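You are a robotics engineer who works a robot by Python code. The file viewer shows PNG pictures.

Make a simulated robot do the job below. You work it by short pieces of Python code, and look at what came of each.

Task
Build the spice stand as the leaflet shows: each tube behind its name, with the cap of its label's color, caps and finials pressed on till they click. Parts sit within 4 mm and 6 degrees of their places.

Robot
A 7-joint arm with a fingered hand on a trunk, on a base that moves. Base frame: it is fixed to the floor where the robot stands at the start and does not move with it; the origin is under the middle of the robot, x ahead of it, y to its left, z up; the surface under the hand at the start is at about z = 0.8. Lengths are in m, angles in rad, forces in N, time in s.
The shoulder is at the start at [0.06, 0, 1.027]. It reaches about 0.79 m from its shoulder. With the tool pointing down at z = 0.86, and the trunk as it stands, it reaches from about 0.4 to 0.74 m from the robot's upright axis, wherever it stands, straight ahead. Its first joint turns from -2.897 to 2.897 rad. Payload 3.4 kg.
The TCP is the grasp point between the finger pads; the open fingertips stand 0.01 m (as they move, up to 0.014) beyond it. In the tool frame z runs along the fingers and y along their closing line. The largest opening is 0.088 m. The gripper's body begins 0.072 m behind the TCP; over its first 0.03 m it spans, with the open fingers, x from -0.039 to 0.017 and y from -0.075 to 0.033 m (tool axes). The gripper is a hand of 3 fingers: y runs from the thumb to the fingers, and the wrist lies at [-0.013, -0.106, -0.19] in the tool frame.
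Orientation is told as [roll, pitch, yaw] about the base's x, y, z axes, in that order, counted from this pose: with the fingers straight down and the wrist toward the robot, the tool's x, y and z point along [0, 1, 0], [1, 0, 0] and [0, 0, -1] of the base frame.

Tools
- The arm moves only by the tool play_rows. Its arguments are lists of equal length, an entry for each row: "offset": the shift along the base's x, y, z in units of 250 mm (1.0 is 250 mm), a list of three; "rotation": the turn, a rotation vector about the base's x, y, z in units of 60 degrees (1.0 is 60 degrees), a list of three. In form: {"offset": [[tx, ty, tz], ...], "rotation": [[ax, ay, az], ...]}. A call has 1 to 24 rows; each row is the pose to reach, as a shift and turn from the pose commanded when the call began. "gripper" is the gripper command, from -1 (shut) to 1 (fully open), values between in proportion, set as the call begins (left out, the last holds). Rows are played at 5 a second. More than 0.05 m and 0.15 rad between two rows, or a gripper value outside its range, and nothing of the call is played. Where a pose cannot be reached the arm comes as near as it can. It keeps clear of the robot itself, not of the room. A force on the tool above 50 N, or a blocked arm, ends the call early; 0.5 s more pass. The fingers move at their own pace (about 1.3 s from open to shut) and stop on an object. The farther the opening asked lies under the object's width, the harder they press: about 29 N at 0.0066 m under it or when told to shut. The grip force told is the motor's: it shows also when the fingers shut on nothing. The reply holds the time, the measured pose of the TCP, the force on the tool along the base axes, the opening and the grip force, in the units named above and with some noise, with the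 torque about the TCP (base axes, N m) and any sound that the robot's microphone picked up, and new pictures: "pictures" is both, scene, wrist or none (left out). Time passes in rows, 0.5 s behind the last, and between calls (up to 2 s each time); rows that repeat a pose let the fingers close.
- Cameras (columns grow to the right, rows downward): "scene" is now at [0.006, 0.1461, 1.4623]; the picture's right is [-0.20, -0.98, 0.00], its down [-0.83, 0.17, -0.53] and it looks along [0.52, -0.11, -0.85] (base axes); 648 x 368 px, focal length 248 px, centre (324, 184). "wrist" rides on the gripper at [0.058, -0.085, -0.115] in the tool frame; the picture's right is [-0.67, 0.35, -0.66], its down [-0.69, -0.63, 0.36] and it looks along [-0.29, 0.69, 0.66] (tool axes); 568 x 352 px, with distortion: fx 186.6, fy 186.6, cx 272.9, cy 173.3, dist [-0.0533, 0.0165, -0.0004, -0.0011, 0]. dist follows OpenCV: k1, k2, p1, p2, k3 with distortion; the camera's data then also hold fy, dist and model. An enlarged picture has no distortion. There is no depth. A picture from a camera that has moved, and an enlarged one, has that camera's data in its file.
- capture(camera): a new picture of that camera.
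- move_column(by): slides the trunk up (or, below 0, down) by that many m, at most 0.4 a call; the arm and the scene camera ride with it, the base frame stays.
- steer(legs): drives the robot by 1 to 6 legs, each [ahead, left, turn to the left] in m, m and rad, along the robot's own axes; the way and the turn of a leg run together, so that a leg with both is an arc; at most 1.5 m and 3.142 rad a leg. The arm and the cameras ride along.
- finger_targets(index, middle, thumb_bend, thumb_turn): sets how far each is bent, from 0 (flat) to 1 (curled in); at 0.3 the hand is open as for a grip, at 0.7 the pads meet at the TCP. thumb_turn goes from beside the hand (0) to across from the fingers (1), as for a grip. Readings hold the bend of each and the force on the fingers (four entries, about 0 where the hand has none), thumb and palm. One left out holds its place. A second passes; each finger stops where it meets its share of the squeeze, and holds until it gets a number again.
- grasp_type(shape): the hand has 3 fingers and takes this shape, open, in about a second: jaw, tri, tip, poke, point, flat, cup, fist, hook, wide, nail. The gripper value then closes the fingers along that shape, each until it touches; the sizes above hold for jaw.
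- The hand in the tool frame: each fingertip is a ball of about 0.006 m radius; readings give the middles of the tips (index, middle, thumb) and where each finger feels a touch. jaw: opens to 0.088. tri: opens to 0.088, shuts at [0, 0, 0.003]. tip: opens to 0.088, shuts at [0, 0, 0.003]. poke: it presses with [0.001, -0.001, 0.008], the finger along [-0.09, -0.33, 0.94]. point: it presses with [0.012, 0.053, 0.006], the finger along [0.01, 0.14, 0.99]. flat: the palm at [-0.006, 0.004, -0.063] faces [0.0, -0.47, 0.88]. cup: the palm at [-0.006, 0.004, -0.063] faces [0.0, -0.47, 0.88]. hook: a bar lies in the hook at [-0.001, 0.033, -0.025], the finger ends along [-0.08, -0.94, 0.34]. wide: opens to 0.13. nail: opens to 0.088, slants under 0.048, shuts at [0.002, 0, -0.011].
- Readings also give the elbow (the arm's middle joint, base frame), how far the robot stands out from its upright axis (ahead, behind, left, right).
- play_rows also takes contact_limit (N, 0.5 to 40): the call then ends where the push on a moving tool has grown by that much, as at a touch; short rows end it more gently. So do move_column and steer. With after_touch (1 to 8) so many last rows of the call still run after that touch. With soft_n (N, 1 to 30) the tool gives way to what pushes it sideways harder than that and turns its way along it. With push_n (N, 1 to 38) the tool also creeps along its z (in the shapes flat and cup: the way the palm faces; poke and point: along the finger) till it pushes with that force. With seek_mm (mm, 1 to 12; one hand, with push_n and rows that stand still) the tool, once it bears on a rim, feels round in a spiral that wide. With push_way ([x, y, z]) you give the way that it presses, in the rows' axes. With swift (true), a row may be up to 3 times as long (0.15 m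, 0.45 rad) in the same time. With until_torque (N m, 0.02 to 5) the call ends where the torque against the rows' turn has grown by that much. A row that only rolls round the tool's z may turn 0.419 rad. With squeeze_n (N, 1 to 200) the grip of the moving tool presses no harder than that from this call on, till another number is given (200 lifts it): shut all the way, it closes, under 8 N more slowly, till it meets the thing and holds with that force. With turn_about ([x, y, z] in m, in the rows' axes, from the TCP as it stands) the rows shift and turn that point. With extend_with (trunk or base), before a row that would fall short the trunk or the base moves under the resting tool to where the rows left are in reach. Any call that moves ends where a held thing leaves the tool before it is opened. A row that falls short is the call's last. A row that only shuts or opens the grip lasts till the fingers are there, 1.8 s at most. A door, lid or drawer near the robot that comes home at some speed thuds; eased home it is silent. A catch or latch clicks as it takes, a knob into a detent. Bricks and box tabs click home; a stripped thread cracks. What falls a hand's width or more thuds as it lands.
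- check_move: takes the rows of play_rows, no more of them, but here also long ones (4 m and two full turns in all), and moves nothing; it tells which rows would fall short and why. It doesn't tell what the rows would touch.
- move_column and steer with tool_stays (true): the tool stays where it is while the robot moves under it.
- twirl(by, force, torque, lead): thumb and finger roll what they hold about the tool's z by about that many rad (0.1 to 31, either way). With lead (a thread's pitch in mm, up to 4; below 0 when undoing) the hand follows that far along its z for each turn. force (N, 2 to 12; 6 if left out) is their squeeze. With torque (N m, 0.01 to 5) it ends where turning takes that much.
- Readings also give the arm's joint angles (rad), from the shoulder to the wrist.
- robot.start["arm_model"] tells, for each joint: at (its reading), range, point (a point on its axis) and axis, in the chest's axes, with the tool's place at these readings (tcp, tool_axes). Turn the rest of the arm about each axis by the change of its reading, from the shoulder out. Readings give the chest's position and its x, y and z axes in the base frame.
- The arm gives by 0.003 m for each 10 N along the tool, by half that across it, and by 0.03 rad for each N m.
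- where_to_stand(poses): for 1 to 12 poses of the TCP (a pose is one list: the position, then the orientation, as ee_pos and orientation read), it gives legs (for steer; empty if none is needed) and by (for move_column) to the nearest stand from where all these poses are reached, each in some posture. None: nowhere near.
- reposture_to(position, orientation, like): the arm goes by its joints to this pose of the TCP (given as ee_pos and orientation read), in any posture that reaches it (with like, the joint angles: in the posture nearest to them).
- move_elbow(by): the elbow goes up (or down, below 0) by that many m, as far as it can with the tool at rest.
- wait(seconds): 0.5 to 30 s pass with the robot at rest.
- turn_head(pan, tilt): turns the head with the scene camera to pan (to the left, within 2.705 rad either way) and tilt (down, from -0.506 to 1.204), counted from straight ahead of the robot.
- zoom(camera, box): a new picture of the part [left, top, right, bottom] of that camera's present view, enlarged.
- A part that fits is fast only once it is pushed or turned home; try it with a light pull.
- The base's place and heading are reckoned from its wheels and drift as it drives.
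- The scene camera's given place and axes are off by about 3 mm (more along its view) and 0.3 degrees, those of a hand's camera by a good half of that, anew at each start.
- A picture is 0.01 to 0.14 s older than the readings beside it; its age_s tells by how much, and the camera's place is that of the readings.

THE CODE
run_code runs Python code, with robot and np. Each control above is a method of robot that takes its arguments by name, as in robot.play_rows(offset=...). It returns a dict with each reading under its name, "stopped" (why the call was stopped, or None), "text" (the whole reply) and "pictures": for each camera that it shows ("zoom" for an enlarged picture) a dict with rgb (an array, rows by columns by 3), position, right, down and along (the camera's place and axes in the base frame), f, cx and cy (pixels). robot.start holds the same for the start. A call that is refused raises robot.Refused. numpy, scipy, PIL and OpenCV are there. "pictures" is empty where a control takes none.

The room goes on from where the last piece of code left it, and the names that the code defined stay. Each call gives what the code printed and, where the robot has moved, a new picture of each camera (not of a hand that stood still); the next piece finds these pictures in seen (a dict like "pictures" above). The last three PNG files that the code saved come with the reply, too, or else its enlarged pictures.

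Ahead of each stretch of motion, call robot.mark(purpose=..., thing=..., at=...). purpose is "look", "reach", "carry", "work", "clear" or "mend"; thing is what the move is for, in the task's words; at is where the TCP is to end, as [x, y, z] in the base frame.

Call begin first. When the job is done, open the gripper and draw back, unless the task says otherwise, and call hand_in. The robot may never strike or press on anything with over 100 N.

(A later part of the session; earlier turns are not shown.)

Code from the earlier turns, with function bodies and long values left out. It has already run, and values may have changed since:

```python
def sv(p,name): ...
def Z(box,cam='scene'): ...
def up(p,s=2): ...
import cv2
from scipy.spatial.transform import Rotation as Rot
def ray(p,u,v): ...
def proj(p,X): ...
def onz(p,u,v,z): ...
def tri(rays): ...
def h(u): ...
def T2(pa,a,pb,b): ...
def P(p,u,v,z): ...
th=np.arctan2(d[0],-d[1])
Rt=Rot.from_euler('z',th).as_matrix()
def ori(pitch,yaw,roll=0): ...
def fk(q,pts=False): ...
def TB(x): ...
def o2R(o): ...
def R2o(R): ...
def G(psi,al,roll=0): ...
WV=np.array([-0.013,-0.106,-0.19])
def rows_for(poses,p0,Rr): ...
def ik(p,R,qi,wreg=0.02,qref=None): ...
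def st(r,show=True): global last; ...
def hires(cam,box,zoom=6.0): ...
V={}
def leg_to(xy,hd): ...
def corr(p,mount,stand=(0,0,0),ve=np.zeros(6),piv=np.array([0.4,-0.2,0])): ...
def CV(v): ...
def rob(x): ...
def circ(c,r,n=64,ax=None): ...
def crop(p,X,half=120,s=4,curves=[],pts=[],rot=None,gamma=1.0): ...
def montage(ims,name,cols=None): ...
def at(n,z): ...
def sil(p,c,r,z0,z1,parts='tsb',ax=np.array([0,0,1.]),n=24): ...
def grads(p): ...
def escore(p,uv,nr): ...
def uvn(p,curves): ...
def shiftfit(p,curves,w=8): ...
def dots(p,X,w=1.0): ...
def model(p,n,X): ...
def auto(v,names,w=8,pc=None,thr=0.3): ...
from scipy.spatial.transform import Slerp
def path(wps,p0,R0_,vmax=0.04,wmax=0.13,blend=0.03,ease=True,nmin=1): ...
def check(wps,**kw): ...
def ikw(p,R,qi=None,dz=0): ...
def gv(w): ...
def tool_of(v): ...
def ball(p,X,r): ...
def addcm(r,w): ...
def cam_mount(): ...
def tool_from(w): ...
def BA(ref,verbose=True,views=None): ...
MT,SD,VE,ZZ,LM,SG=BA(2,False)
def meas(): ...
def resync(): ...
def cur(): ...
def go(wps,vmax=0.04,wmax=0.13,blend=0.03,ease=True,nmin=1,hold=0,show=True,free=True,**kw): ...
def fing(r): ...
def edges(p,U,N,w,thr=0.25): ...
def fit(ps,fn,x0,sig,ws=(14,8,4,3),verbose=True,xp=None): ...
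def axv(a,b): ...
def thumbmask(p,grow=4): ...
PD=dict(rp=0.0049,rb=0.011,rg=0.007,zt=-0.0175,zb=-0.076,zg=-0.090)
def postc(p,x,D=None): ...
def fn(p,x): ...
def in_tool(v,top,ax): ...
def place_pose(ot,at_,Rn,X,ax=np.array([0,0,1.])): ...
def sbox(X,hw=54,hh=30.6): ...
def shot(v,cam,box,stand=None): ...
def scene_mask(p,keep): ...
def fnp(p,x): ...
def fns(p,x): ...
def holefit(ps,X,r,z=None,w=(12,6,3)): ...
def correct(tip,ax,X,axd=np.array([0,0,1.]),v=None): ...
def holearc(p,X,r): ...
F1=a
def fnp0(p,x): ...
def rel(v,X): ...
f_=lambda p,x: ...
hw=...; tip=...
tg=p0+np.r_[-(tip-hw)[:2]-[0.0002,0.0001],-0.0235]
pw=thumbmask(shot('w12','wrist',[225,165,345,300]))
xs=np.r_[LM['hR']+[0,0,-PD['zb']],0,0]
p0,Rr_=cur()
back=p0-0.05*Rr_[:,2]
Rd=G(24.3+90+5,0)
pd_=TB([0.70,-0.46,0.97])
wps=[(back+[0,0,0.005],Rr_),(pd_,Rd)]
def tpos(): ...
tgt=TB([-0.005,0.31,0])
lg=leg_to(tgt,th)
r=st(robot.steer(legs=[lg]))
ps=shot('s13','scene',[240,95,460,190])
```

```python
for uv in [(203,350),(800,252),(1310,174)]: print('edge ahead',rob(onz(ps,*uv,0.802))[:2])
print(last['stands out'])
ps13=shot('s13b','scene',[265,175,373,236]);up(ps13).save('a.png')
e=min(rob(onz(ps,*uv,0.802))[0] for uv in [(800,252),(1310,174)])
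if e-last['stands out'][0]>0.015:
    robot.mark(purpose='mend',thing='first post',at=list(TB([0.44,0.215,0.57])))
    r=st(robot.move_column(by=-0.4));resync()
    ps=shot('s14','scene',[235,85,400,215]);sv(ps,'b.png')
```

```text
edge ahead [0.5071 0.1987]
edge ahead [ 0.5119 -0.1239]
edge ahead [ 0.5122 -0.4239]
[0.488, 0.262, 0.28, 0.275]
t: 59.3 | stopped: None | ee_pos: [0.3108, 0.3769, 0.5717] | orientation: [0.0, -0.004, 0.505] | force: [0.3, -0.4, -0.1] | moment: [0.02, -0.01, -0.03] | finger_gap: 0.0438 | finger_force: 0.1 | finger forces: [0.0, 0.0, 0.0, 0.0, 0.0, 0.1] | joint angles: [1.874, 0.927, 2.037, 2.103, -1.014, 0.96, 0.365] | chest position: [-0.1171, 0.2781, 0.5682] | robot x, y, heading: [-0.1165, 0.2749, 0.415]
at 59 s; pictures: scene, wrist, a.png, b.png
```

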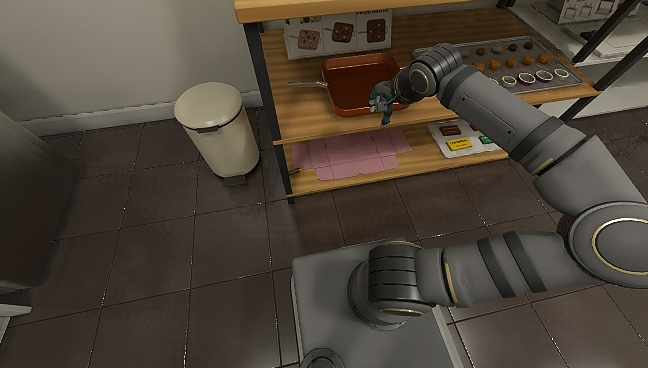

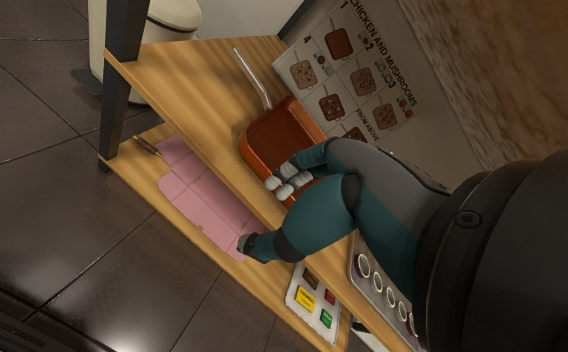

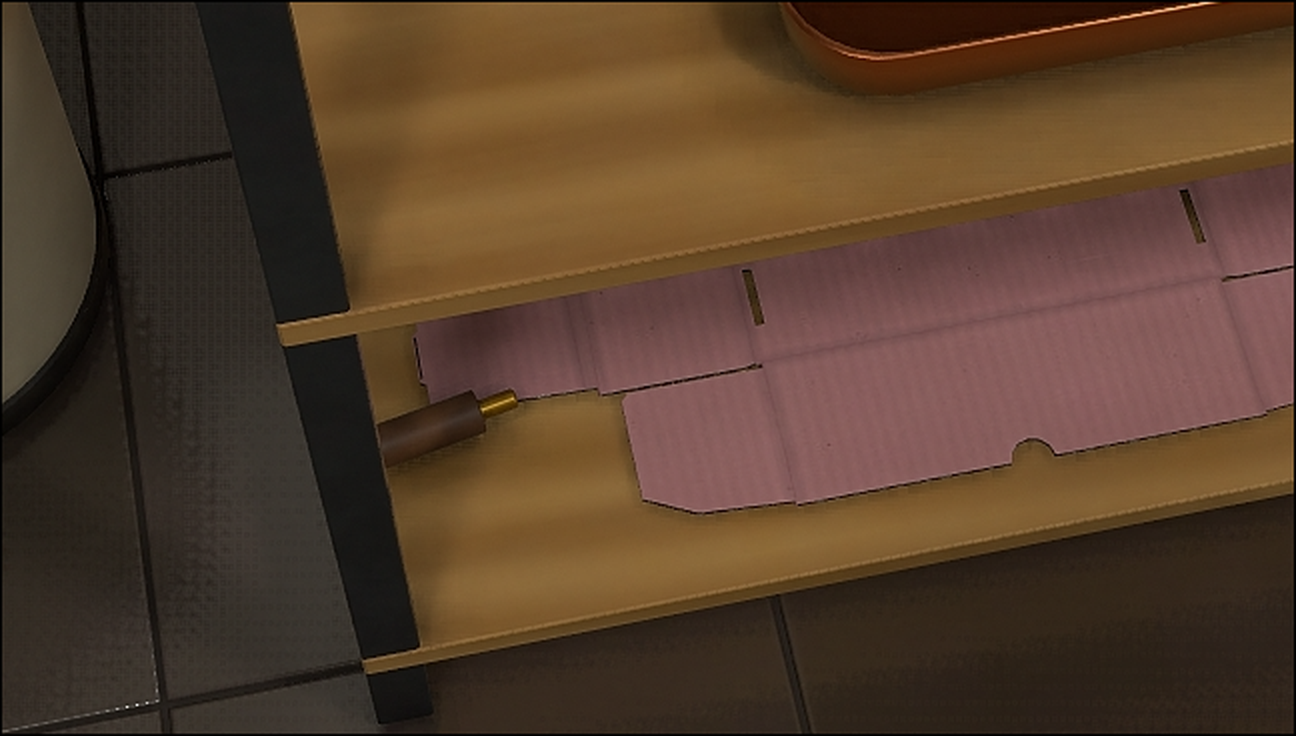

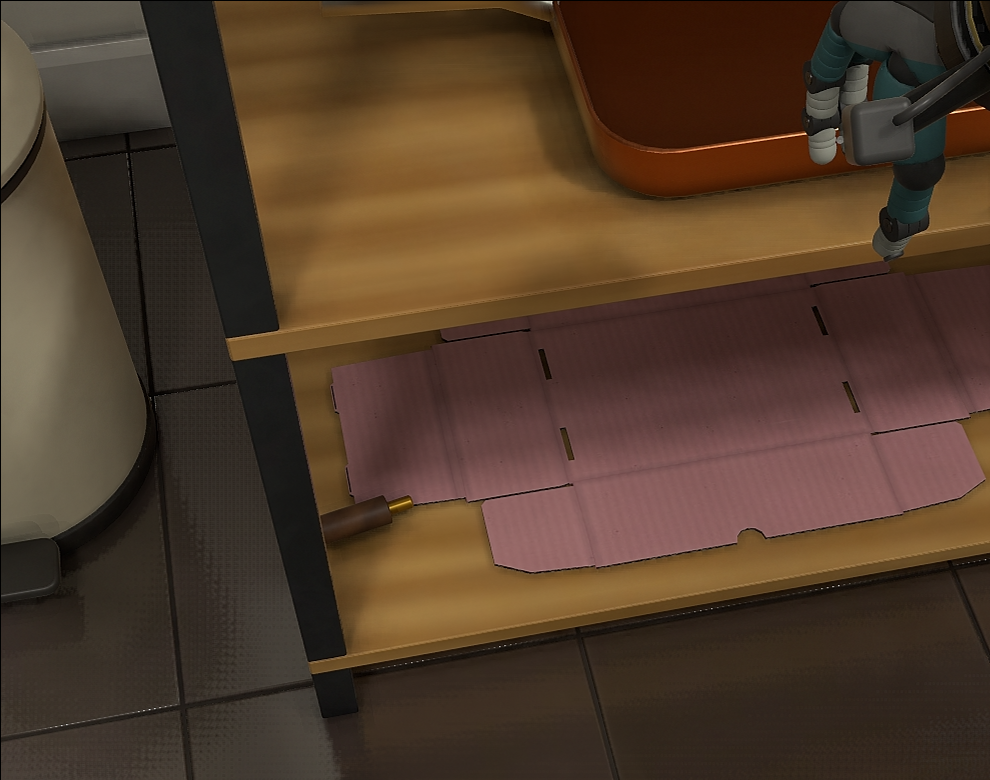

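```python
pw=shot('w14','wrist',[90,120,184,179]);up(pw).save('a.png')
montage([crop(ps,(365,560),(130,130),4,gamma=0.7)],'b.png');Ms=cv2.invertAffineTransform(crop.M)
```

```text
at 59 s; pictures: a.png, b.png
```

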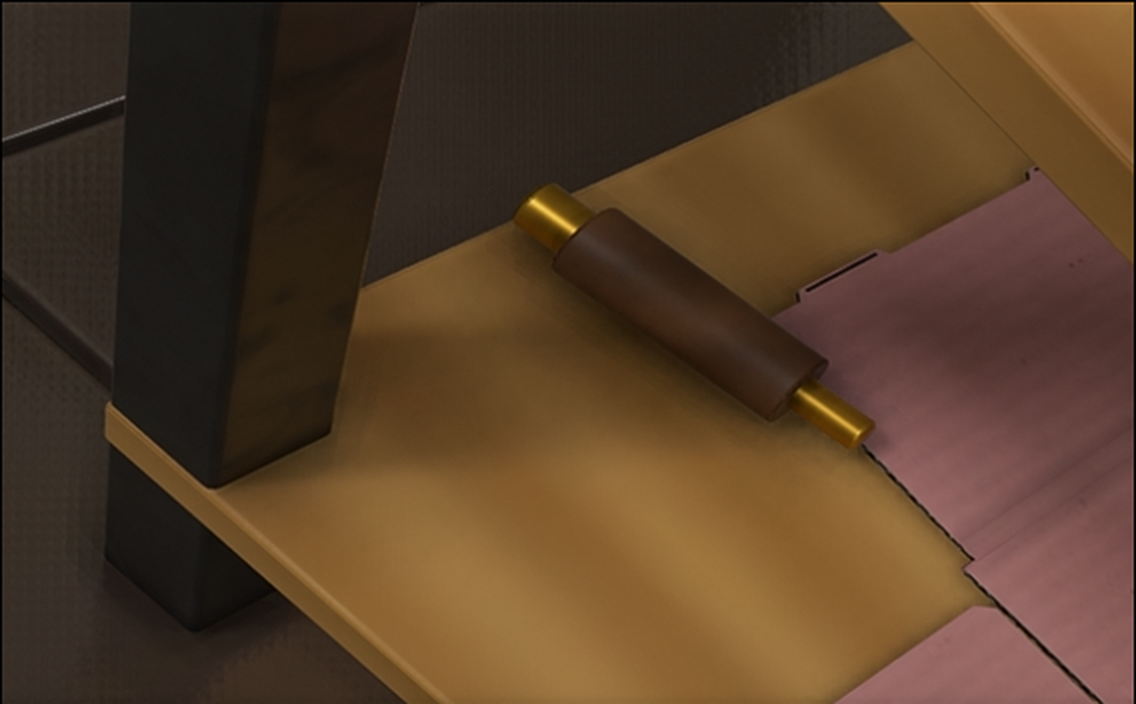

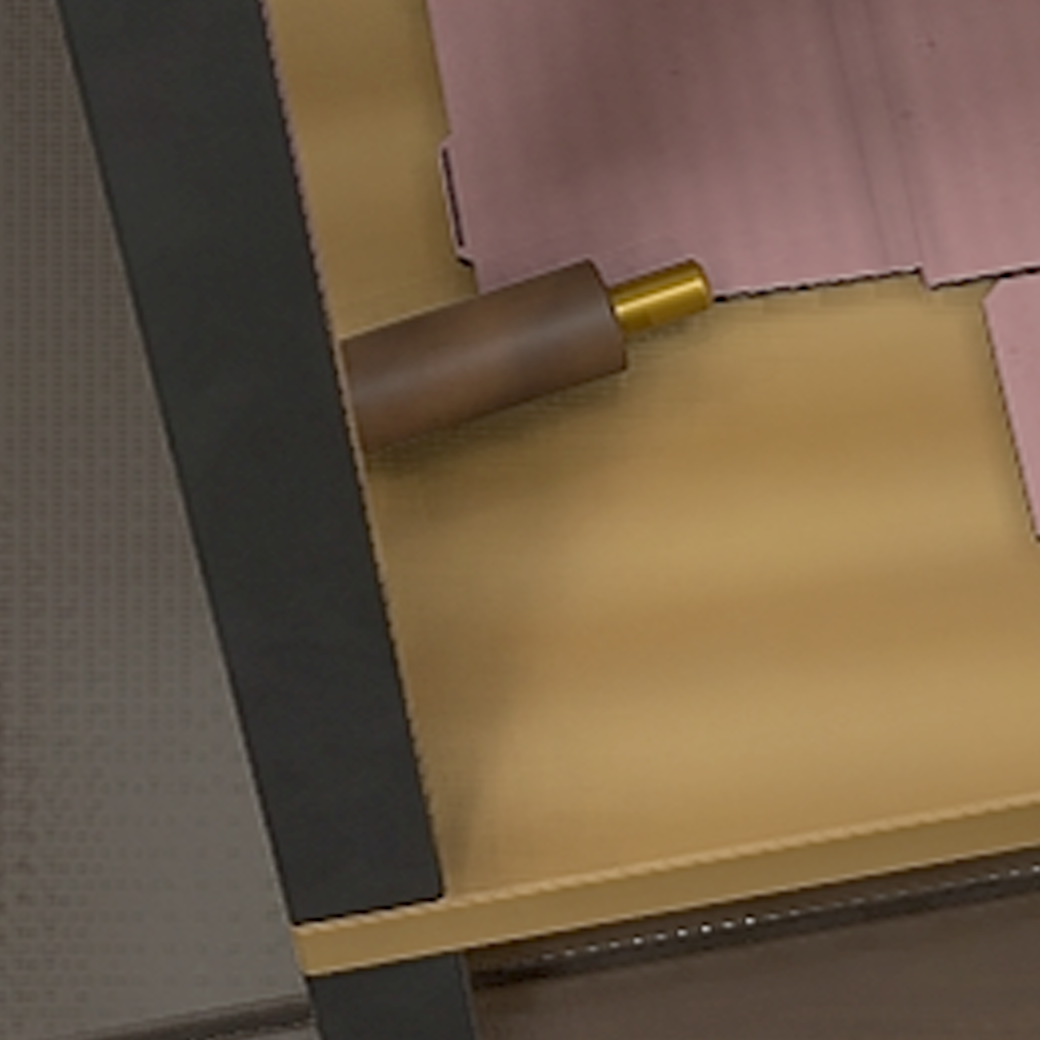

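```python
def S_(u,v): return Ms[:,:2]@np.array([u,v])+Ms[:,2]
def TT(X): return Rt.T@X
pts={}
for nm,a,b in (('pin',(704,280),(866,435)),('legFR',(443,897),(217,489)),('shelfFL',(292,930),(107,405)),('cardnotch',(920,270),(974,560))):
    X,e=tri([ray(ps,*S_(*a)),ray(pw,h(b[0]),h(b[1]))]);pts[nm]=X;print(nm,TT(X),e)
zs=np.mean([pts['legFR'][2],pts['shelfFL'][2]])
print('legBR',TT(onz(pw,h(332),h(433),zs)))
X,e=tri([ray(ps,226,338),ray(ps13,h(277),h(325))]);print('mid top',TT(X),e)
X2,e=tri([ray(ps,232,361),ray(ps13,h(283),h(346))]);print('mid under',TT(X2),e)
thick=onz(pw,h(533),h(199),pts['pin'][2]);print('thick',TT(thick),np.linalg.norm(thick-pts['pin']))
def lyc(p,x):
    ax=np.array([np.cos(x[3]),np.sin(x[3]),x[4]]);ax/=np.linalg.norm(ax);c=np.array(x[:3])
    o=sil(p,c,PD['rp'],-0.015,-0.0015,'s',ax,12)+sil(p,c,PD['rb'],PD['zb']+0.002 if p['cam']=='wrist' else -0.06,PD['zt']-0.002,'s',ax,24)+sil(p,c,PD['rp']-0.001,0,0,'t',ax,10)
    if p['cam']=='wrist': o+=sil(p,c,PD['rg'],PD['zg']+0.0003,PD['zb']-0.004,'sb',ax,10)
    return o
d=pts['pin']-thick
xl=fit([pw,ps],lyc,np.r_[pts['pin'],np.arctan2(d[1],d[0]),0],[.003]*3+[.05,.02],ws=(6,4,3));print(TT(xl[:3]),np.degrees(xl[3]-th),xl[4],zs)
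montage([crop(pw,xl[:3]-d/2,(130,100),3,lyc(pw,xl)),crop(ps,xl[:3]-d/2,(86,66),4.5,lyc(ps,xl))],'a.png')
```

```text
pin [0.6522 0.3965 0.1033] [0.5, 0.5]
legFR [0.5407 0.4627 0.0886] [0.3, 0.3]
shelfFL [0.5387 0.4894 0.0895] [0.1, 0.1]
cardnotch [0.6537 0.3558 0.0925] [0.4, 0.4]
legBR [0.5666 0.4627 0.0891]
mid top [0.5377 0.4892 0.432 ] [0.1, 0.1]
mid under [0.5384 0.4891 0.4133] [0.2, 0.2]
thick [0.6358 0.4875 0.1033] 0.09244688748174719
   fit n [111, 76] inl 173 med 0.21 sig [0.001  0.0011 0.0022 0.0138 0.023 ]
[0.6547 0.3981 0.0977] -79.643613583537 0.0033535904169577488 0.08907834581647726
at 59 s; pictures: a.png
```

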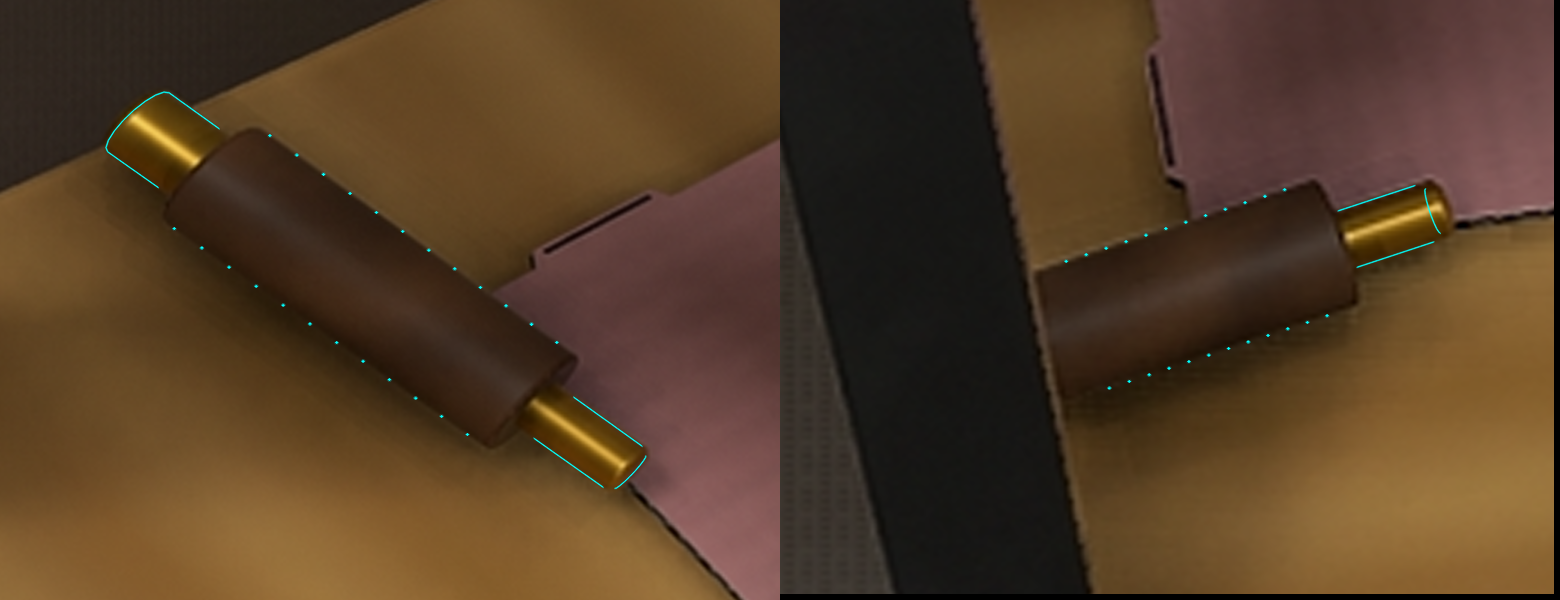

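```python
def lying_R(a,rho,beta):
    l=-np.array(a);l[2]=0;l/=np.linalg.norm(l);upv=np.array([0,0,1.]);f=np.cross(l,upv);rho,beta=np.radians([rho,beta])
    z1=-upv*np.cos(rho)+f*np.sin(rho);y1=f*np.cos(rho)+upv*np.sin(rho)
    return np.array([l*np.cos(beta)-z1*np.sin(beta),y1,z1*np.cos(beta)+l*np.sin(beta)]).T
a_l=np.array([np.cos(xl[3]),np.sin(xl[3]),0]);Rl=lying_R(a_l,9,20);print(np.linalg.det(Rl),Rt.T@Rl)
pin=TB([0.654,0.397,0.1005]);gl=pin-0.037*a_l-Rl@np.array([0,-0.002,0.002])
for nm,o in (('cam',[0.062,-0.094,-0.123]),('wrist',WV),('idx',[0.004,0.013,0.003]),('mid',[-0.009,0.013,0.003]),('th',[0,-0.017,0.002]),('thopen',[0,-0.026,0.003])): print(nm,TT(gl+Rl@np.array(o)))
robot.mark(purpose='mend',thing='first post',at=list(gl))
r=st(robot.move_column(by=-0.04),False);resync()
ent=TB([0.50,0.33,0.15])
wps=[(TB([0.45,0.27,0.27]),Rl),(ent,Rl)]
r=check(wps+[(gl+0.06*a_l+[0,0,0.018],Rl),(gl,Rl)])
r=go(wps,gripper=gv(0.042),blend=0.06);print(TT(np.array(r['elbow'])))
```

```text
1.0000000000000004 [[-0.2216  0.9716  0.0831]
 [ 0.9148  0.1776  0.3629]
 [ 0.3378  0.1564 -0.9281]]
cam [0.5338 0.4284 0.2231]
wrist [0.5332 0.3334 0.258 ]
idx [0.6611 0.4401 0.1033]
mid [0.664  0.4282 0.0989]
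th [0.6328 0.4307 0.0982]
thopen [0.6241 0.4295 0.0958]
18 rows: every row is in reach
t: 63.3 | stopped: None | ee_pos: [0.3208, 0.5066, 0.1479] | orientation: [0.346, -0.154, 0.603] | force: [0.3, -0.1, 0.9] | moment: [-0.02, 0.0, -0.01] | finger_gap: 0.0418 | finger_force: 0.1 | finger forces: [0.0, 0.1, 0.0, 0.0, 0.1, 0.0] | joint angles: [1.349, 1.881, 1.052, 1.89, -2.391, 0.372, 0.873] | chest position: [-0.1165, 0.2779, 0.5248] | robot x, y, heading: [-0.1165, 0.2749, 0.415]
   >> joints allow a turn about the tool's z of: [2.793, -5.411]
   meas-cmd mm [ 1.4  0.2 -1.1] deg [-0.21  0.1  -0.1 ]
[0.1475 0.0689 0.4288]
at 63 s; pictures: scene, wrist
```

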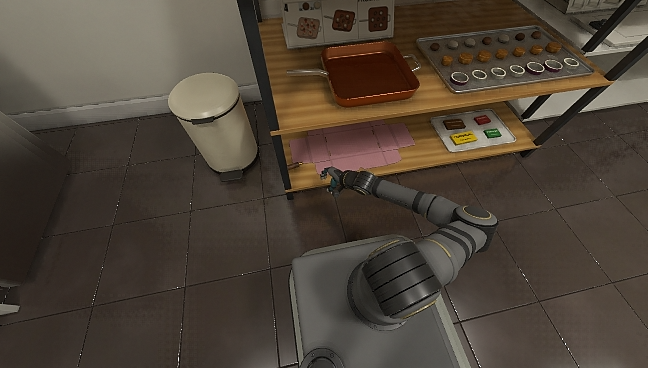

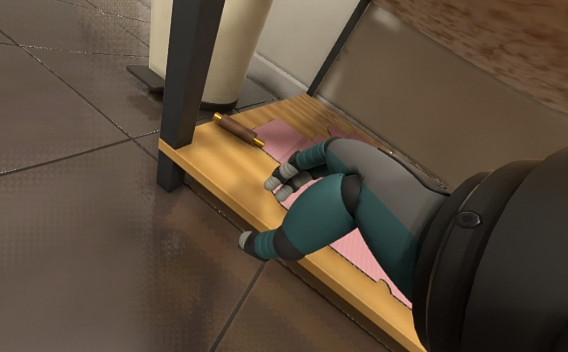

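```python
pw15=shot('w15','wrist',[150,100,290,180])
xl=fit([CV('w14'),CV('s14'),pw15],lyc,xl,[.003]*3+[.05,.01],ws=(10,6,4,3));print(TT(xl[:3]),np.degrees(xl[3]-th),xl[4])
X,e=tri([ray(CV('s14'),*S_(443,897)),ray(CV('w14'),h(217),h(489))])
a_l=np.array([np.cos(xl[3]),np.sin(xl[3]),0]);Rl=lying_R(a_l,9,20);pin=xl[:3].copy()
gl=pin-0.037*a_l-Rl@np.array([0,-0.002,0.002]);prel=gl+0.045*a_l+[0,0,0.02]
r=go([(prel+0.02*a_l+[0,0,0.008],Rl),(prel,Rl)],vmax=0.03);print(TT(np.array(r['elbow'])))
pw=shot('w16','wrist',[150,130,320,270])
xl2=fit([pw],lyc,xl,[.003]*3+[.05,.01],ws=(16,10,6,3));print(TT(xl2[:3]),np.degrees(xl2[3]-th),xl2[4])
xl3=fit([pw,pw15],lyc,xl,[.003]*3+[.05,.01],ws=(16,10,6,3));print(TT(xl3[:3]),np.degrees(xl3[3]-th),xl3[4])
montage([crop(pw,xl2[:3]-0.03*a_l,(420,380),1.3,lyc(pw,xl2))],'a.png')
ps=shot('s16','scene',[255,135,363,196]);up(ps).save('b.png')
```

```text
fit n [111, 77, 75] inl 219 med 0.31 sig [0.0004 0.0003 0.0004 0.0075 0.0073]
[0.6541 0.398  0.0988] -80.25752598917376 0.024078106913224314
t: 65.5 | stopped: None | ee_pos: [0.4392, 0.6259, 0.1215] | orientation: [0.35, -0.154, 0.598] | force: [-0.4, -0.6, -0.6] | moment: [-0.01, 0.02, 0.04] | finger_gap: 0.0418 | finger_force: 0.0 | finger forces: [0.0, 0.0, 0.0, 0.1, 0.0, 0.0] | joint angles: [0.553, 1.88, 1.129, 0.974, -1.37, 0.18, 0.201] | chest position: [-0.1174, 0.2785, 0.5285] | robot x, y, heading: [-0.1165, 0.2749, 0.415]
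   >> joints allow a turn about the tool's z of: [0.0, 0.0]
   meas-cmd mm [1.8 0.3 0.3] deg [-0.09  0.15  0.17]
[0.2885 0.194  0.4358]
   fit n [3] inl 3 med 0.07 sig [0.0062 0.0035 0.0085 0.0143 0.01  ]
[0.6519 0.3955 0.0979] -83.35281382890444 0.023944265911175013
   fit n [10, 93] inl 61 med 0.93 sig [0.0005 0.0004 0.0005 0.0147 0.0103]
[0.6399 0.3943 0.1113] -86.11214756404733 0.12438681591742184
at 66 s; pictures: scene, wrist, a.png, b.png
```

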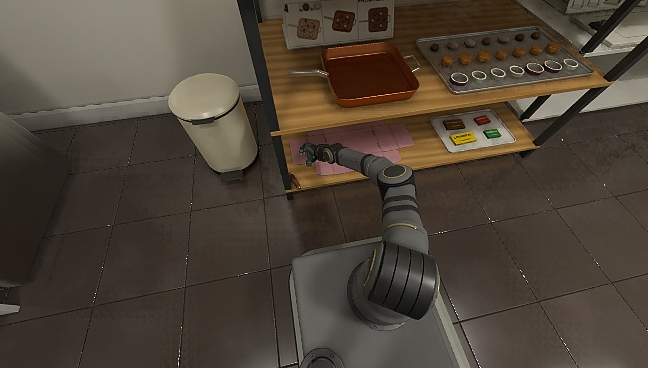

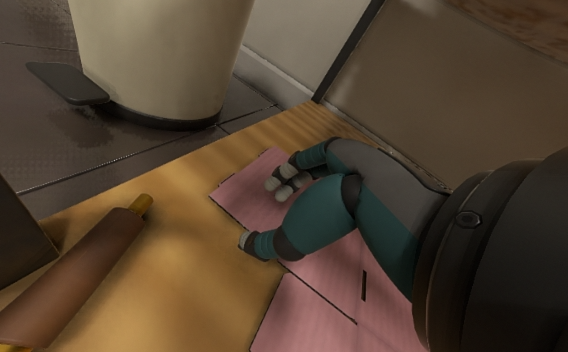

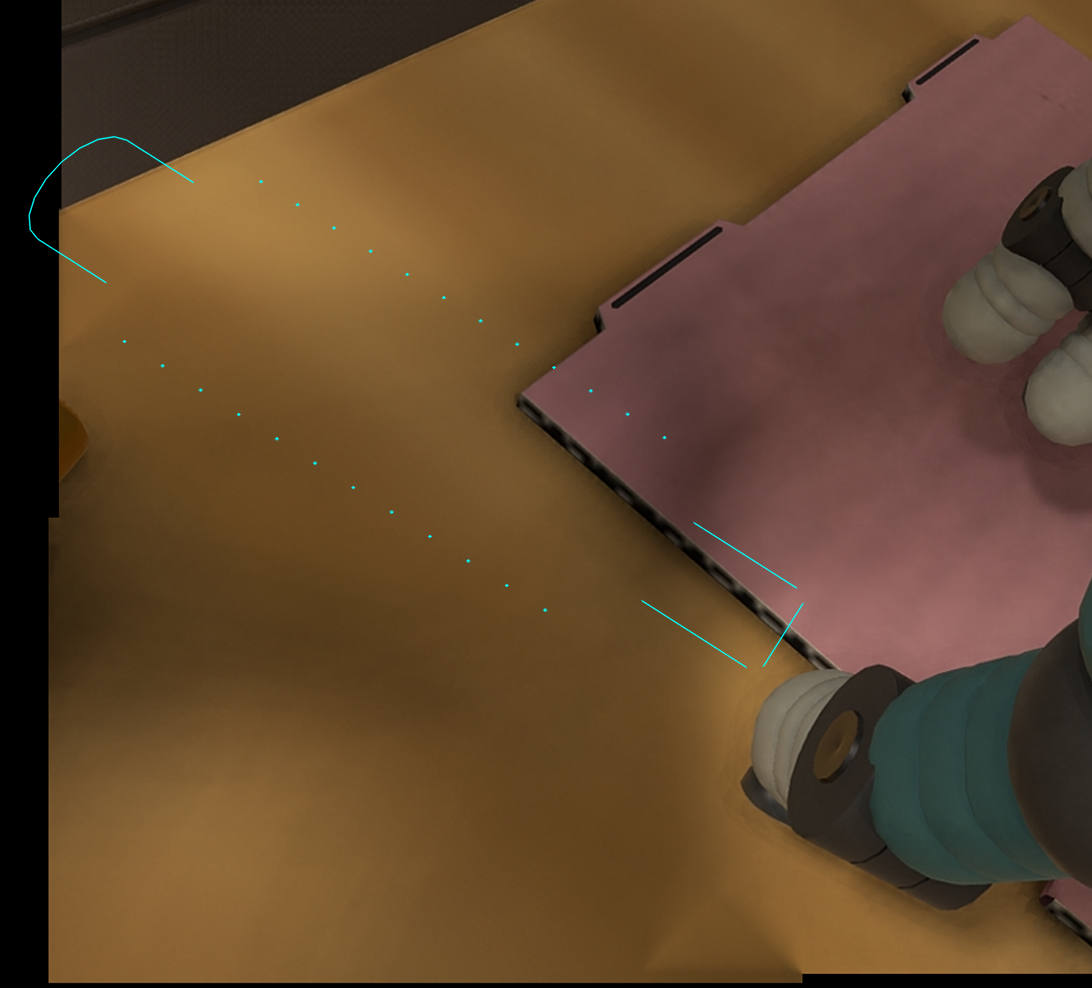

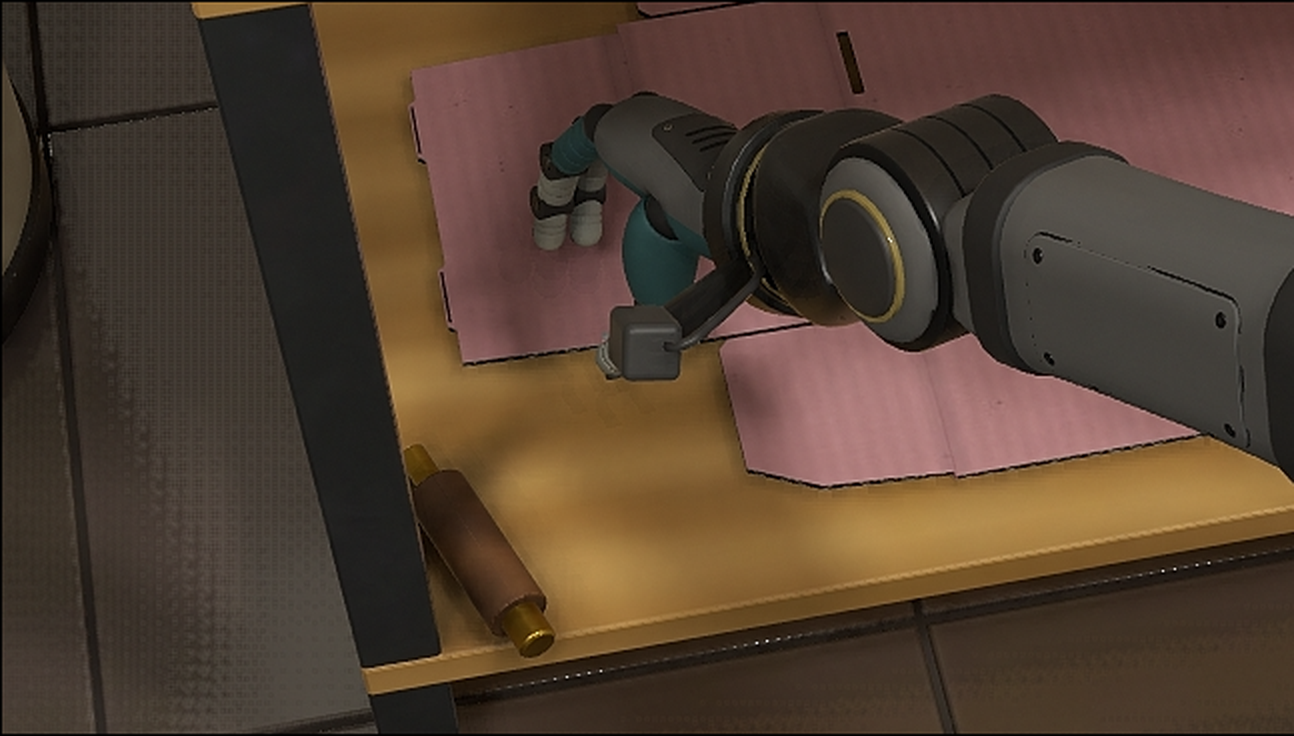

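```python
pw=shot('w17','wrist',[0,160,240,352]);sv(pw,'b.png')
zc=0.100
A=onz(ps,h(414),h(450),zc);B=onz(ps,h(535),h(642),zc);print(TT(A),TT(B),np.linalg.norm(A-B))
def lyc2(p,x):
    ax=np.array([np.cos(x[3]),np.sin(x[3]),x[4]]);ax/=np.linalg.norm(ax);c=np.array(x[:3])
    o=sil(p,c,PD['rp'],-0.013,-0.0015,'s',ax,12)+sil(p,c,PD['rb'],PD['zb']+0.002,PD['zt']-0.002,'s',ax,24)+sil(p,c,PD['rp']-0.001,0,0,'t',ax,10)
    if p['cam']=='scene': o+=sil(p,c,PD['rg'],PD['zg']+0.0003,PD['zb']-0.002,'sb',ax,10)
    return o
d=A-B
xl=fit([pw,ps],lyc2,np.r_[A,np.arctan2(d[1],d[0]),0],[.003]*3+[.05,.03],ws=(40,25,14,8,4,3));print(TT(xl[:3]),np.degrees(xl[3]-th),xl[4])
a_l=np.array([np.cos(xl[3]),np.sin(xl[3]),0]);print('thick end',TT(xl[:3]+a_l*PD['zg']))
montage([crop(pw,xl[:3]-0.04*a_l,(520,480),0.8,lyc2(pw,xl)),crop(ps,xl[:3]-d/2,(86,86),4.5,lyc2(ps,xl))],'a.png')
M16=np.c_[np.eye(2)*1.3,np.array([420*1.3,380*1.3])-1.3*proj(CV('w16'),xl2[:3]-0.03*np.array([np.cos(-80.2575/57.3+th),np.sin(-80.2575/57.3+th),0]))[0]];Mi=cv2.invertAffineTransform(M16)
print('card corner',[ (TT(X),e) for X,e in [tri([ray(CV('w16'),*(Mi@[517,397,1])),ray(ps,h(463),h(362))])]])
print('card far corner before/after',TT(onz(CV('s14'),332,367,0.092)),TT(onz(ps,h(411),h(72),0.092)))
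```

```text
[0.6176 0.4595 0.1   ] [0.5316 0.4302 0.1   ] 0.09087219536339602
   fit n [68, 103] inl 137 med 0.53 sig [0.0002 0.0005 0.0006 0.0043 0.0109]
[0.6211 0.4627 0.1015] 19.94249771167837 -0.003517808260651175
thick end [0.5344 0.4313 0.1015]
card corner [(array([0.6561, 0.437 , 0.0947]), [0.2, 0.2])]
card far corner before/after [0.7995 0.4357 0.092 ] [0.798  0.4366 0.092 ]
at 66 s; pictures: b.png, a.png
```

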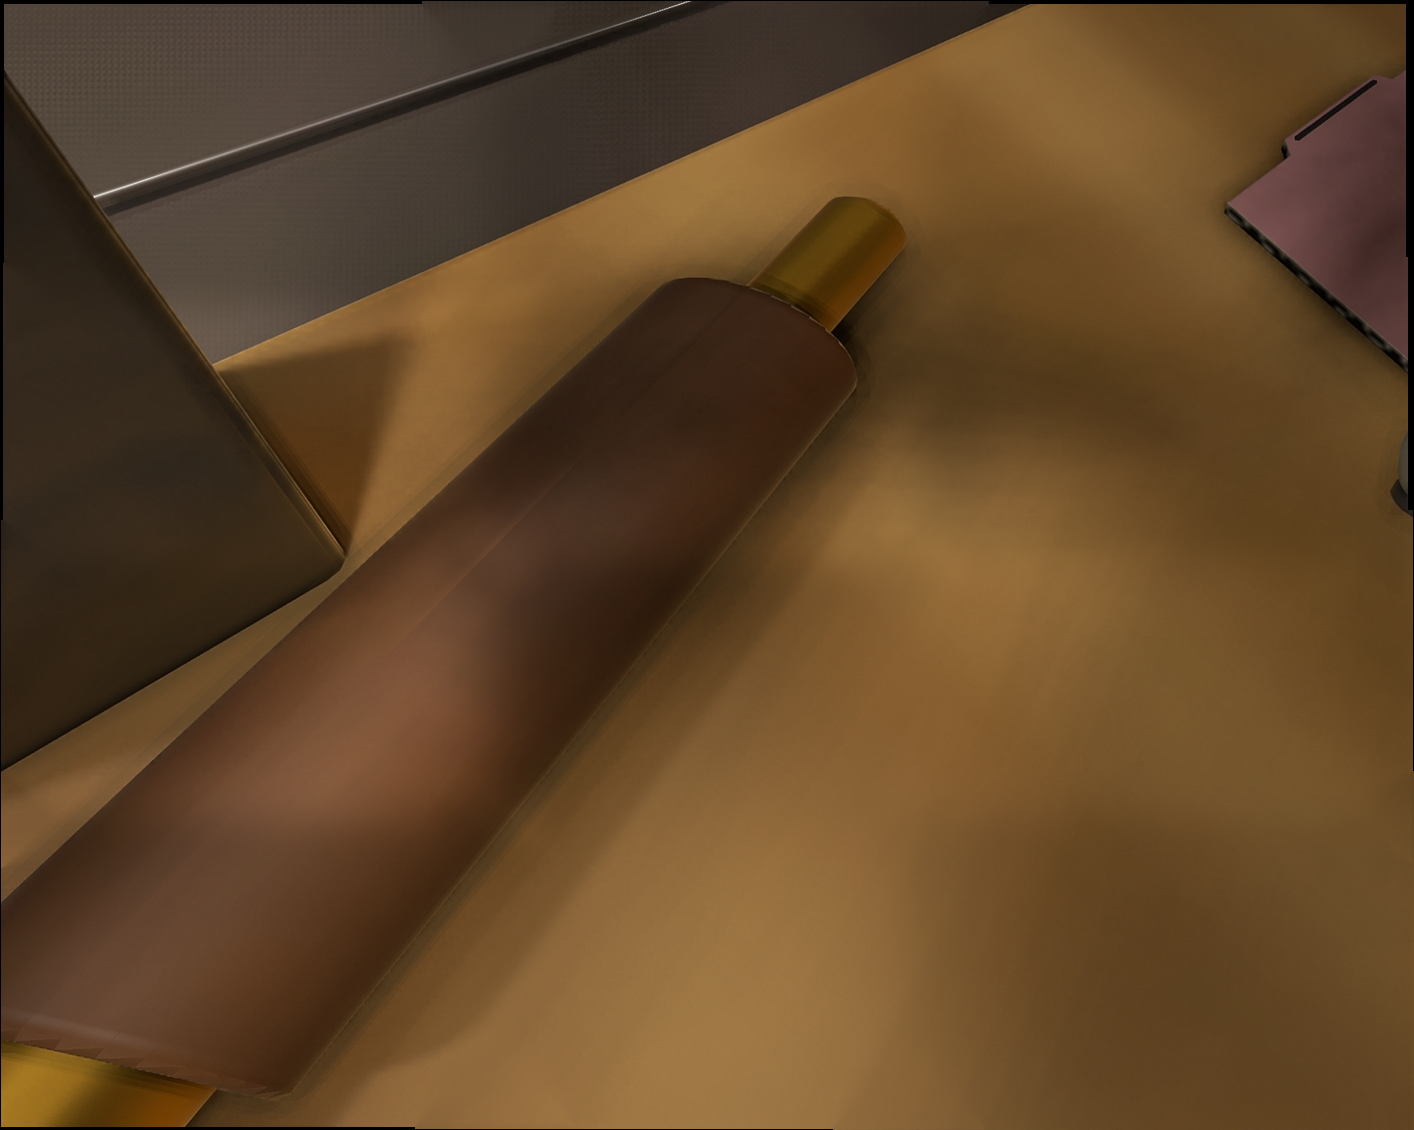

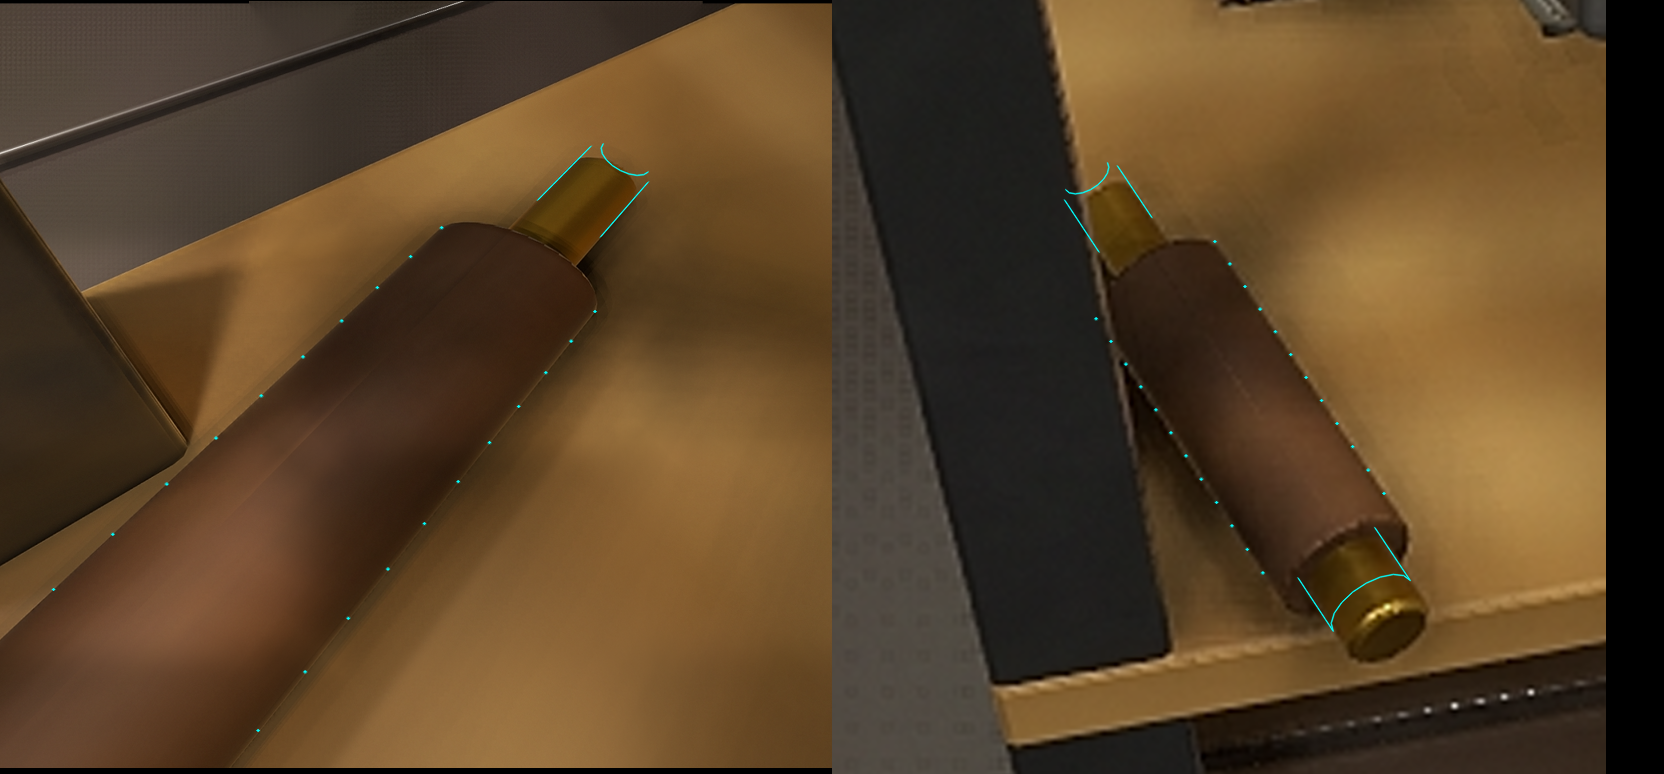

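```python
def tool_ray(v,uv,xpl):
    pc=CV(v);p,R=tool_from(V[v]);o,d=ray(pc,*uv);o=R.T@(o-p);d=R.T@d;return o+d*(xpl-o[0])/d[0]
for nm,uv,xp in (('DIP',(828,240),0.0125),('PIP',(927,159),0.015),('MCP',(1160,70),0.018),('thumbIP',(678,650),0.008)): print(nm,tool_ray('w3',uv,xp))
def handpts(op):
    k=(op-0.04)/2
    o=[([0.005,0.027+k,0.0035],.0065),([-0.009,0.028+k,0.0035],.0065),([0.005,0.036+k*.8,-0.006],.0085),([-0.011,0.037+k*.8,-0.006],.0085),([0.006,0.042+k*.45,-0.024],.010),([-0.013,0.043+k*.45,-0.024],.010),
       ([0.008,0.024,-0.062],.012),([-0.015,0.024,-0.062],.012),([0,-0.027-k,0.003],.007),([0,-0.034-k*.8,-0.012],.009),([0,-0.040-k*.4,-0.04],.014),([-0.011,-0.005,-0.085],.03),([-0.011,-0.045,-0.095],.03),
       ([0.062,-0.094,-0.123],.02),([-0.013,-0.065,-0.135],.042),([-0.013,-0.106,-0.19],.06)]
    return np.array([a for a,b in o]),np.array([b for a,b in o])
def boxd(P_,lo,hi): return np.linalg.norm(np.maximum(np.maximum(np.array(lo)-P_,P_-np.array(hi)),0),axis=1)
pinT=np.array([0.616,0.461,0.1015]);aT=np.array([np.cos(np.radians(19.9)),np.sin(np.radians(19.9)),0])
for hd_,rho,beta,op,s_ in ((19.9,10,8,0.034,0.030),(10,10,8,0.034,0.030),(5,10,8,0.034,0.030),(8,10,10,0.036,0.030),(8,6,10,0.036,0.031),(0,8,8,0.036,0.031)):
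    a_=np.array([np.cos(np.radians(hd_)),np.sin(np.radians(hd_)),0]);RT_=lying_R(a_,rho,beta)
    g=pinT-s_*aT-RT_@np.array([0,-0.001,0.002]);H_,rr=handpts(op);W_=g+H_@RT_.T
    print(hd_,rho,beta,op,'leg',((boxd(W_,[0.541,0.463,0],[0.567,0.489,0.8])-rr)[:8]*1000).round(0),'shelf',((W_[:,2]-rr-0.0905)[[0,1,8]]*1000).round(1),'wrist',W_[-1])
```

```text
DIP [ 0.0125  0.0329 -0.0084]
PIP [ 0.015   0.0345 -0.0302]
MCP [ 0.018   0.0149 -0.0715]
thumbIP [ 0.008  -0.0344 -0.0146]
19.9 10 8 0.034 leg [ 1. 14. -2. 12. -4. 14.  5. 26.] shelf [ 8.1  6.3 -1. ] wrist [0.6713 0.3363 0.2687]
10 10 8 0.034 leg [ 5. 18.  3. 18.  2. 21.  7. 30.] shelf [ 8.1  6.3 -1. ] wrist [0.6504 0.3236 0.2687]
5 10 8 0.034 leg [ 7. 21.  6. 21.  5. 24.  9. 31.] shelf [ 8.1  6.3 -1. ] wrist [0.6391 0.3187 0.2687]
8 10 10 0.036 leg [ 6. 19.  4. 20.  4. 23. 10. 32.] shelf [ 8.4  6.2 -1.1] wrist [0.6524 0.3227 0.2673]
8 6 10 0.036 leg [ 5. 18.  3. 19.  3. 22.  9. 31.] shelf [6.6 4.3 0.5] wrist [0.6498 0.3341 0.2763]
0 8 8 0.036 leg [ 8. 22.  8. 23.  8. 26.  9. 32.] shelf [ 7.3  5.5 -0.3] wrist [0.6264 0.3203 0.2734]
at 66 s; pictures: none, as the robot has not moved
```

```python
a8=TB([np.cos(np.radians(8)),np.sin(np.radians(8)),0]);Rl2=lying_R(a8,6,8)
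gl=TB(pinT-0.030*aT)-Rl2@np.array([0,-0.001,0.002])+[0,0,0.0008]
robot.mark(purpose='mend',thing='first post',at=list(gl))
r=go([(TB([0.61,0.365,0.135]),cur()[1])],vmax=0.015,contact_limit=4)
r=st(robot.steer(legs=[[0.09,0,0]],tool_stays=True));resync();print(TT(cur()[0]),TT(np.array(r['elbow'])),tpos())
r=check([(TB([0.615,0.375,0.132]),Rl2),(gl+TB([0.012,0,0.03]),Rl2),(gl,Rl2)])
```

```text
t: 69.0 | stopped: None | ee_pos: [0.4048, 0.5843, 0.1336] | orientation: [0.349, -0.155, 0.594] | force: [-0.3, -0.2, 0.3] | moment: [-0.02, 0.0, 0.01] | finger_gap: 0.0418 | finger_force: 0.0 | finger forces: [0.0, 0.0, 0.0, 0.0, 0.0, 0.0] | joint angles: [0.48, 1.454, 0.541, 1.358, -1.073, -0.236, 0.478] | chest position: [-0.1159, 0.2771, 0.5301] | robot x, y, heading: [-0.1165, 0.2749, 0.415]
   >> joints allow a turn about the tool's z of: [0.0, 0.0]
   meas-cmd mm [-1.5  0.5 -1.1] deg [0.01 0.05 0.05]
t: 71.4 | stopped: None | ee_pos: [0.402, 0.5823, 0.1343] | orientation: [0.349, -0.155, 0.594] | force: [-0.4, -0.4, 0.7] | moment: [-0.05, 0.01, 0.01] | finger_gap: 0.0418 | finger_force: 0.0 | finger forces: [0.1, 0.0, 0.0, 0.0, 0.1, 0.0] | joint angles: [0.45, 1.264, 0.354, 1.789, -0.723, -0.548, 0.22] | chest position: [-0.0374, 0.3139, 0.5301] | robot x, y, heading: [-0.0413, 0.3135, 0.415]
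[0.6058 0.3652 0.1346] [0.3934 0.1971 0.5784] [ 0.0913  0.3027 -0.009 ]
16 rows: every row is in reach
at 71 s; pictures: scene, wrist
```

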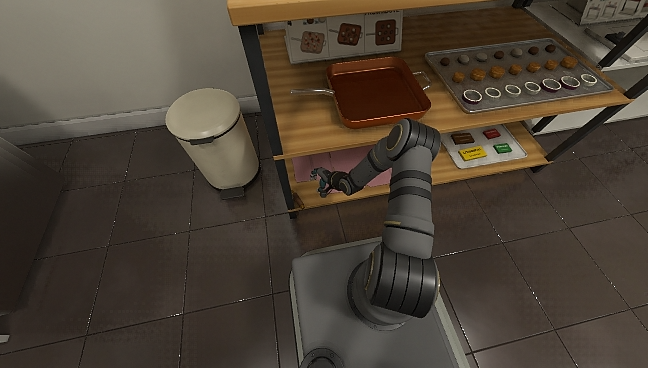

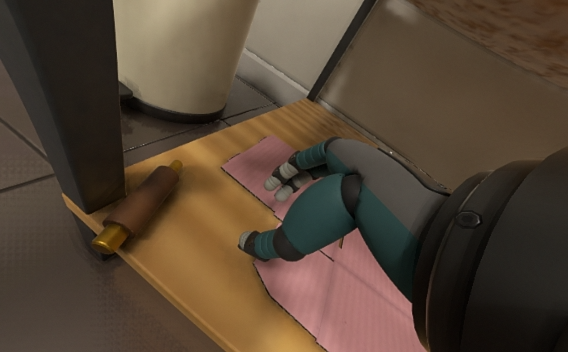

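```python
def armclear():
    el=TT(np.array(last['elbow']));p,R=np.array(last['ee_pos']),o2R(last['orientation']);wr=TT(p+R@WV)
    P_=el+np.linspace(0,1,60)[:,None]*(wr-el);d=boxd(P_,[0.538,-0.7,0.413],[1.2,0.489,0.432]).min()
    print('   elbow',el,'wrist',wr,'forearm axis to shelf',round(d,3))
r=st(robot.move_elbow(by=-0.20));armclear();resync()
Rmid=Slerp([0,1],Rot.from_matrix([cur()[1],Rl2]))(0.55).as_matrix()
r=go([(TB([0.61,0.37,0.135]),Rmid)],wmax=0.1,gripper=gv(0.037));armclear()
```

```text
t: 73.7 | stopped: None | ee_pos: [0.4017, 0.5823, 0.1342] | orientation: [0.351, -0.156, 0.596] | force: [-0.5, -0.7, 0.5] | moment: [0.01, -0.03, -0.01] | finger_gap: 0.0418 | finger_force: 0.1 | finger forces: [0.1, 0.0, 0.1, 0.0, 0.1, 0.1] | joint angles: [1.21, 1.965, 1.07, 1.789, 0.583, -0.398, -2.101] | chest position: [-0.0377, 0.3137, 0.5299] | robot x, y, heading: [-0.0415, 0.3134, 0.415]
   >> out of reach, approached as far as the arm can: row 1
   elbow [0.2601 0.092  0.415 ] wrist [0.4892 0.2665 0.2896] forearm axis to shelf 0.132
t: 76.0 | stopped: stopped in row 10: the arm was blocked (forearm on something outside); the commanded pose is now the measured one | ee_pos: [0.403, 0.5865, 0.133] | orientation: [0.237, -0.173, 1.336] | force: [-0.4, -0.1, 0.0] | moment: [0.0, -0.01, 0.01] | finger_gap: 0.0375 | finger_force: 0.1 | finger forces: [0.0, 0.0, 0.0, 0.0, 0.0, 0.1] | joint angles: [0.571, 1.424, 0.524, 1.395, 0.698, 0.527, -1.969] | chest position: [-0.0377, 0.3138, 0.5299] | robot x, y, heading: [-0.0415, 0.3134, 0.415]
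   >> joints allow a turn about the tool's z of: [3.142, -0.873] / the forearm leant on something, up to 35 N / stops so far: 1 / stopped in row 10: the arm was blocked (forearm on something outside); the commanded pose is now the measured one
   meas-cmd mm [-0.8 -2.  -2. ] deg [ 0.31  0.83 -6.14]
   elbow [0.3818 0.17   0.5391] wrist [0.5708 0.2264 0.2937] forearm axis to shelf 0.047
at 76 s; pictures: scene, wrist
```

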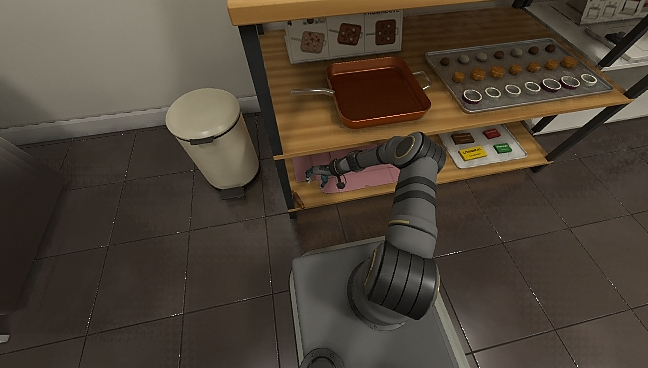

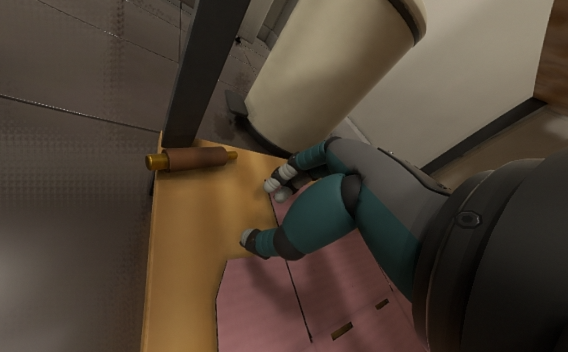

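```python
thd=np.degrees(th)
def GT(psi,al): return G(psi+thd,al)
BOX=dict(leg=([0.541,0.463,0],[0.567,0.489,0.8]),mid=([0.538,-0.7,0.413],[1.2,0.489,0.432]),low=([0.538,-0.7,0.07],[1.2,0.489,0.0905]))
def clear(wps,op,boxes=None,**kw):
    p0,Rr_=cur();H_,rr=handpts(op);out={}
    for p,R in path(wps,p0,Rr_,vmax=0.005,wmax=0.03,ease=False,**kw):
        W_=(p+H_@R.T)@Rt
        for k,(lo,hi) in (boxes or BOX).items():
            d=boxd(W_,lo,hi)-rr
            if k not in out or d.min()<out[k][0]: out[k]=(round(float(d.min()),4),int(d.argmin()))
    print('   clearance',out)
robot.mark(purpose='mend',thing='first post',at=list(TB([0.533,0.431,0.103])))
r=st(robot.steer(legs=[[-0.06,0,0]]));resync();armclear();print(tpos())
Rg=GT(8,25);hv=TB([0.520,0.418,0.140])
wps=[(TB([0.525,0.385,0.15]),GT(75,15)),(hv,Rg)]
clear(wps,0.03);r=check(wps)
```

```text
t: 77.1 | stopped: None | ee_pos: [0.3468, 0.5632, 0.1317] | orientation: [0.237, -0.173, 1.336] | force: [0.5, 0.3, 0.5] | moment: [0.03, 0.01, 0.02] | finger_gap: 0.0375 | finger_force: 0.1 | finger forces: [0.0, 0.1, 0.0, 0.0, 0.0, 0.1] | joint angles: [0.571, 1.426, 0.524, 1.393, 0.698, 0.525, -1.97] | chest position: [-0.094, 0.2886, 0.5286] | robot x, y, heading: [-0.0935, 0.2897, 0.411]
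   >> the forearm leant on something, up to 9 N / stops so far: 1
   elbow [0.3227 0.1722 0.5382] wrist [0.51   0.2283 0.2924] forearm axis to shelf 0.095
[ 0.034   0.3025 -0.013 ]
   clearance {'leg': (0.0175, 13), 'mid': (0.0633, 15), 'low': (0.0292, 8)}
20 rows: every row is in reach
at 77 s; pictures: scene, wrist
```

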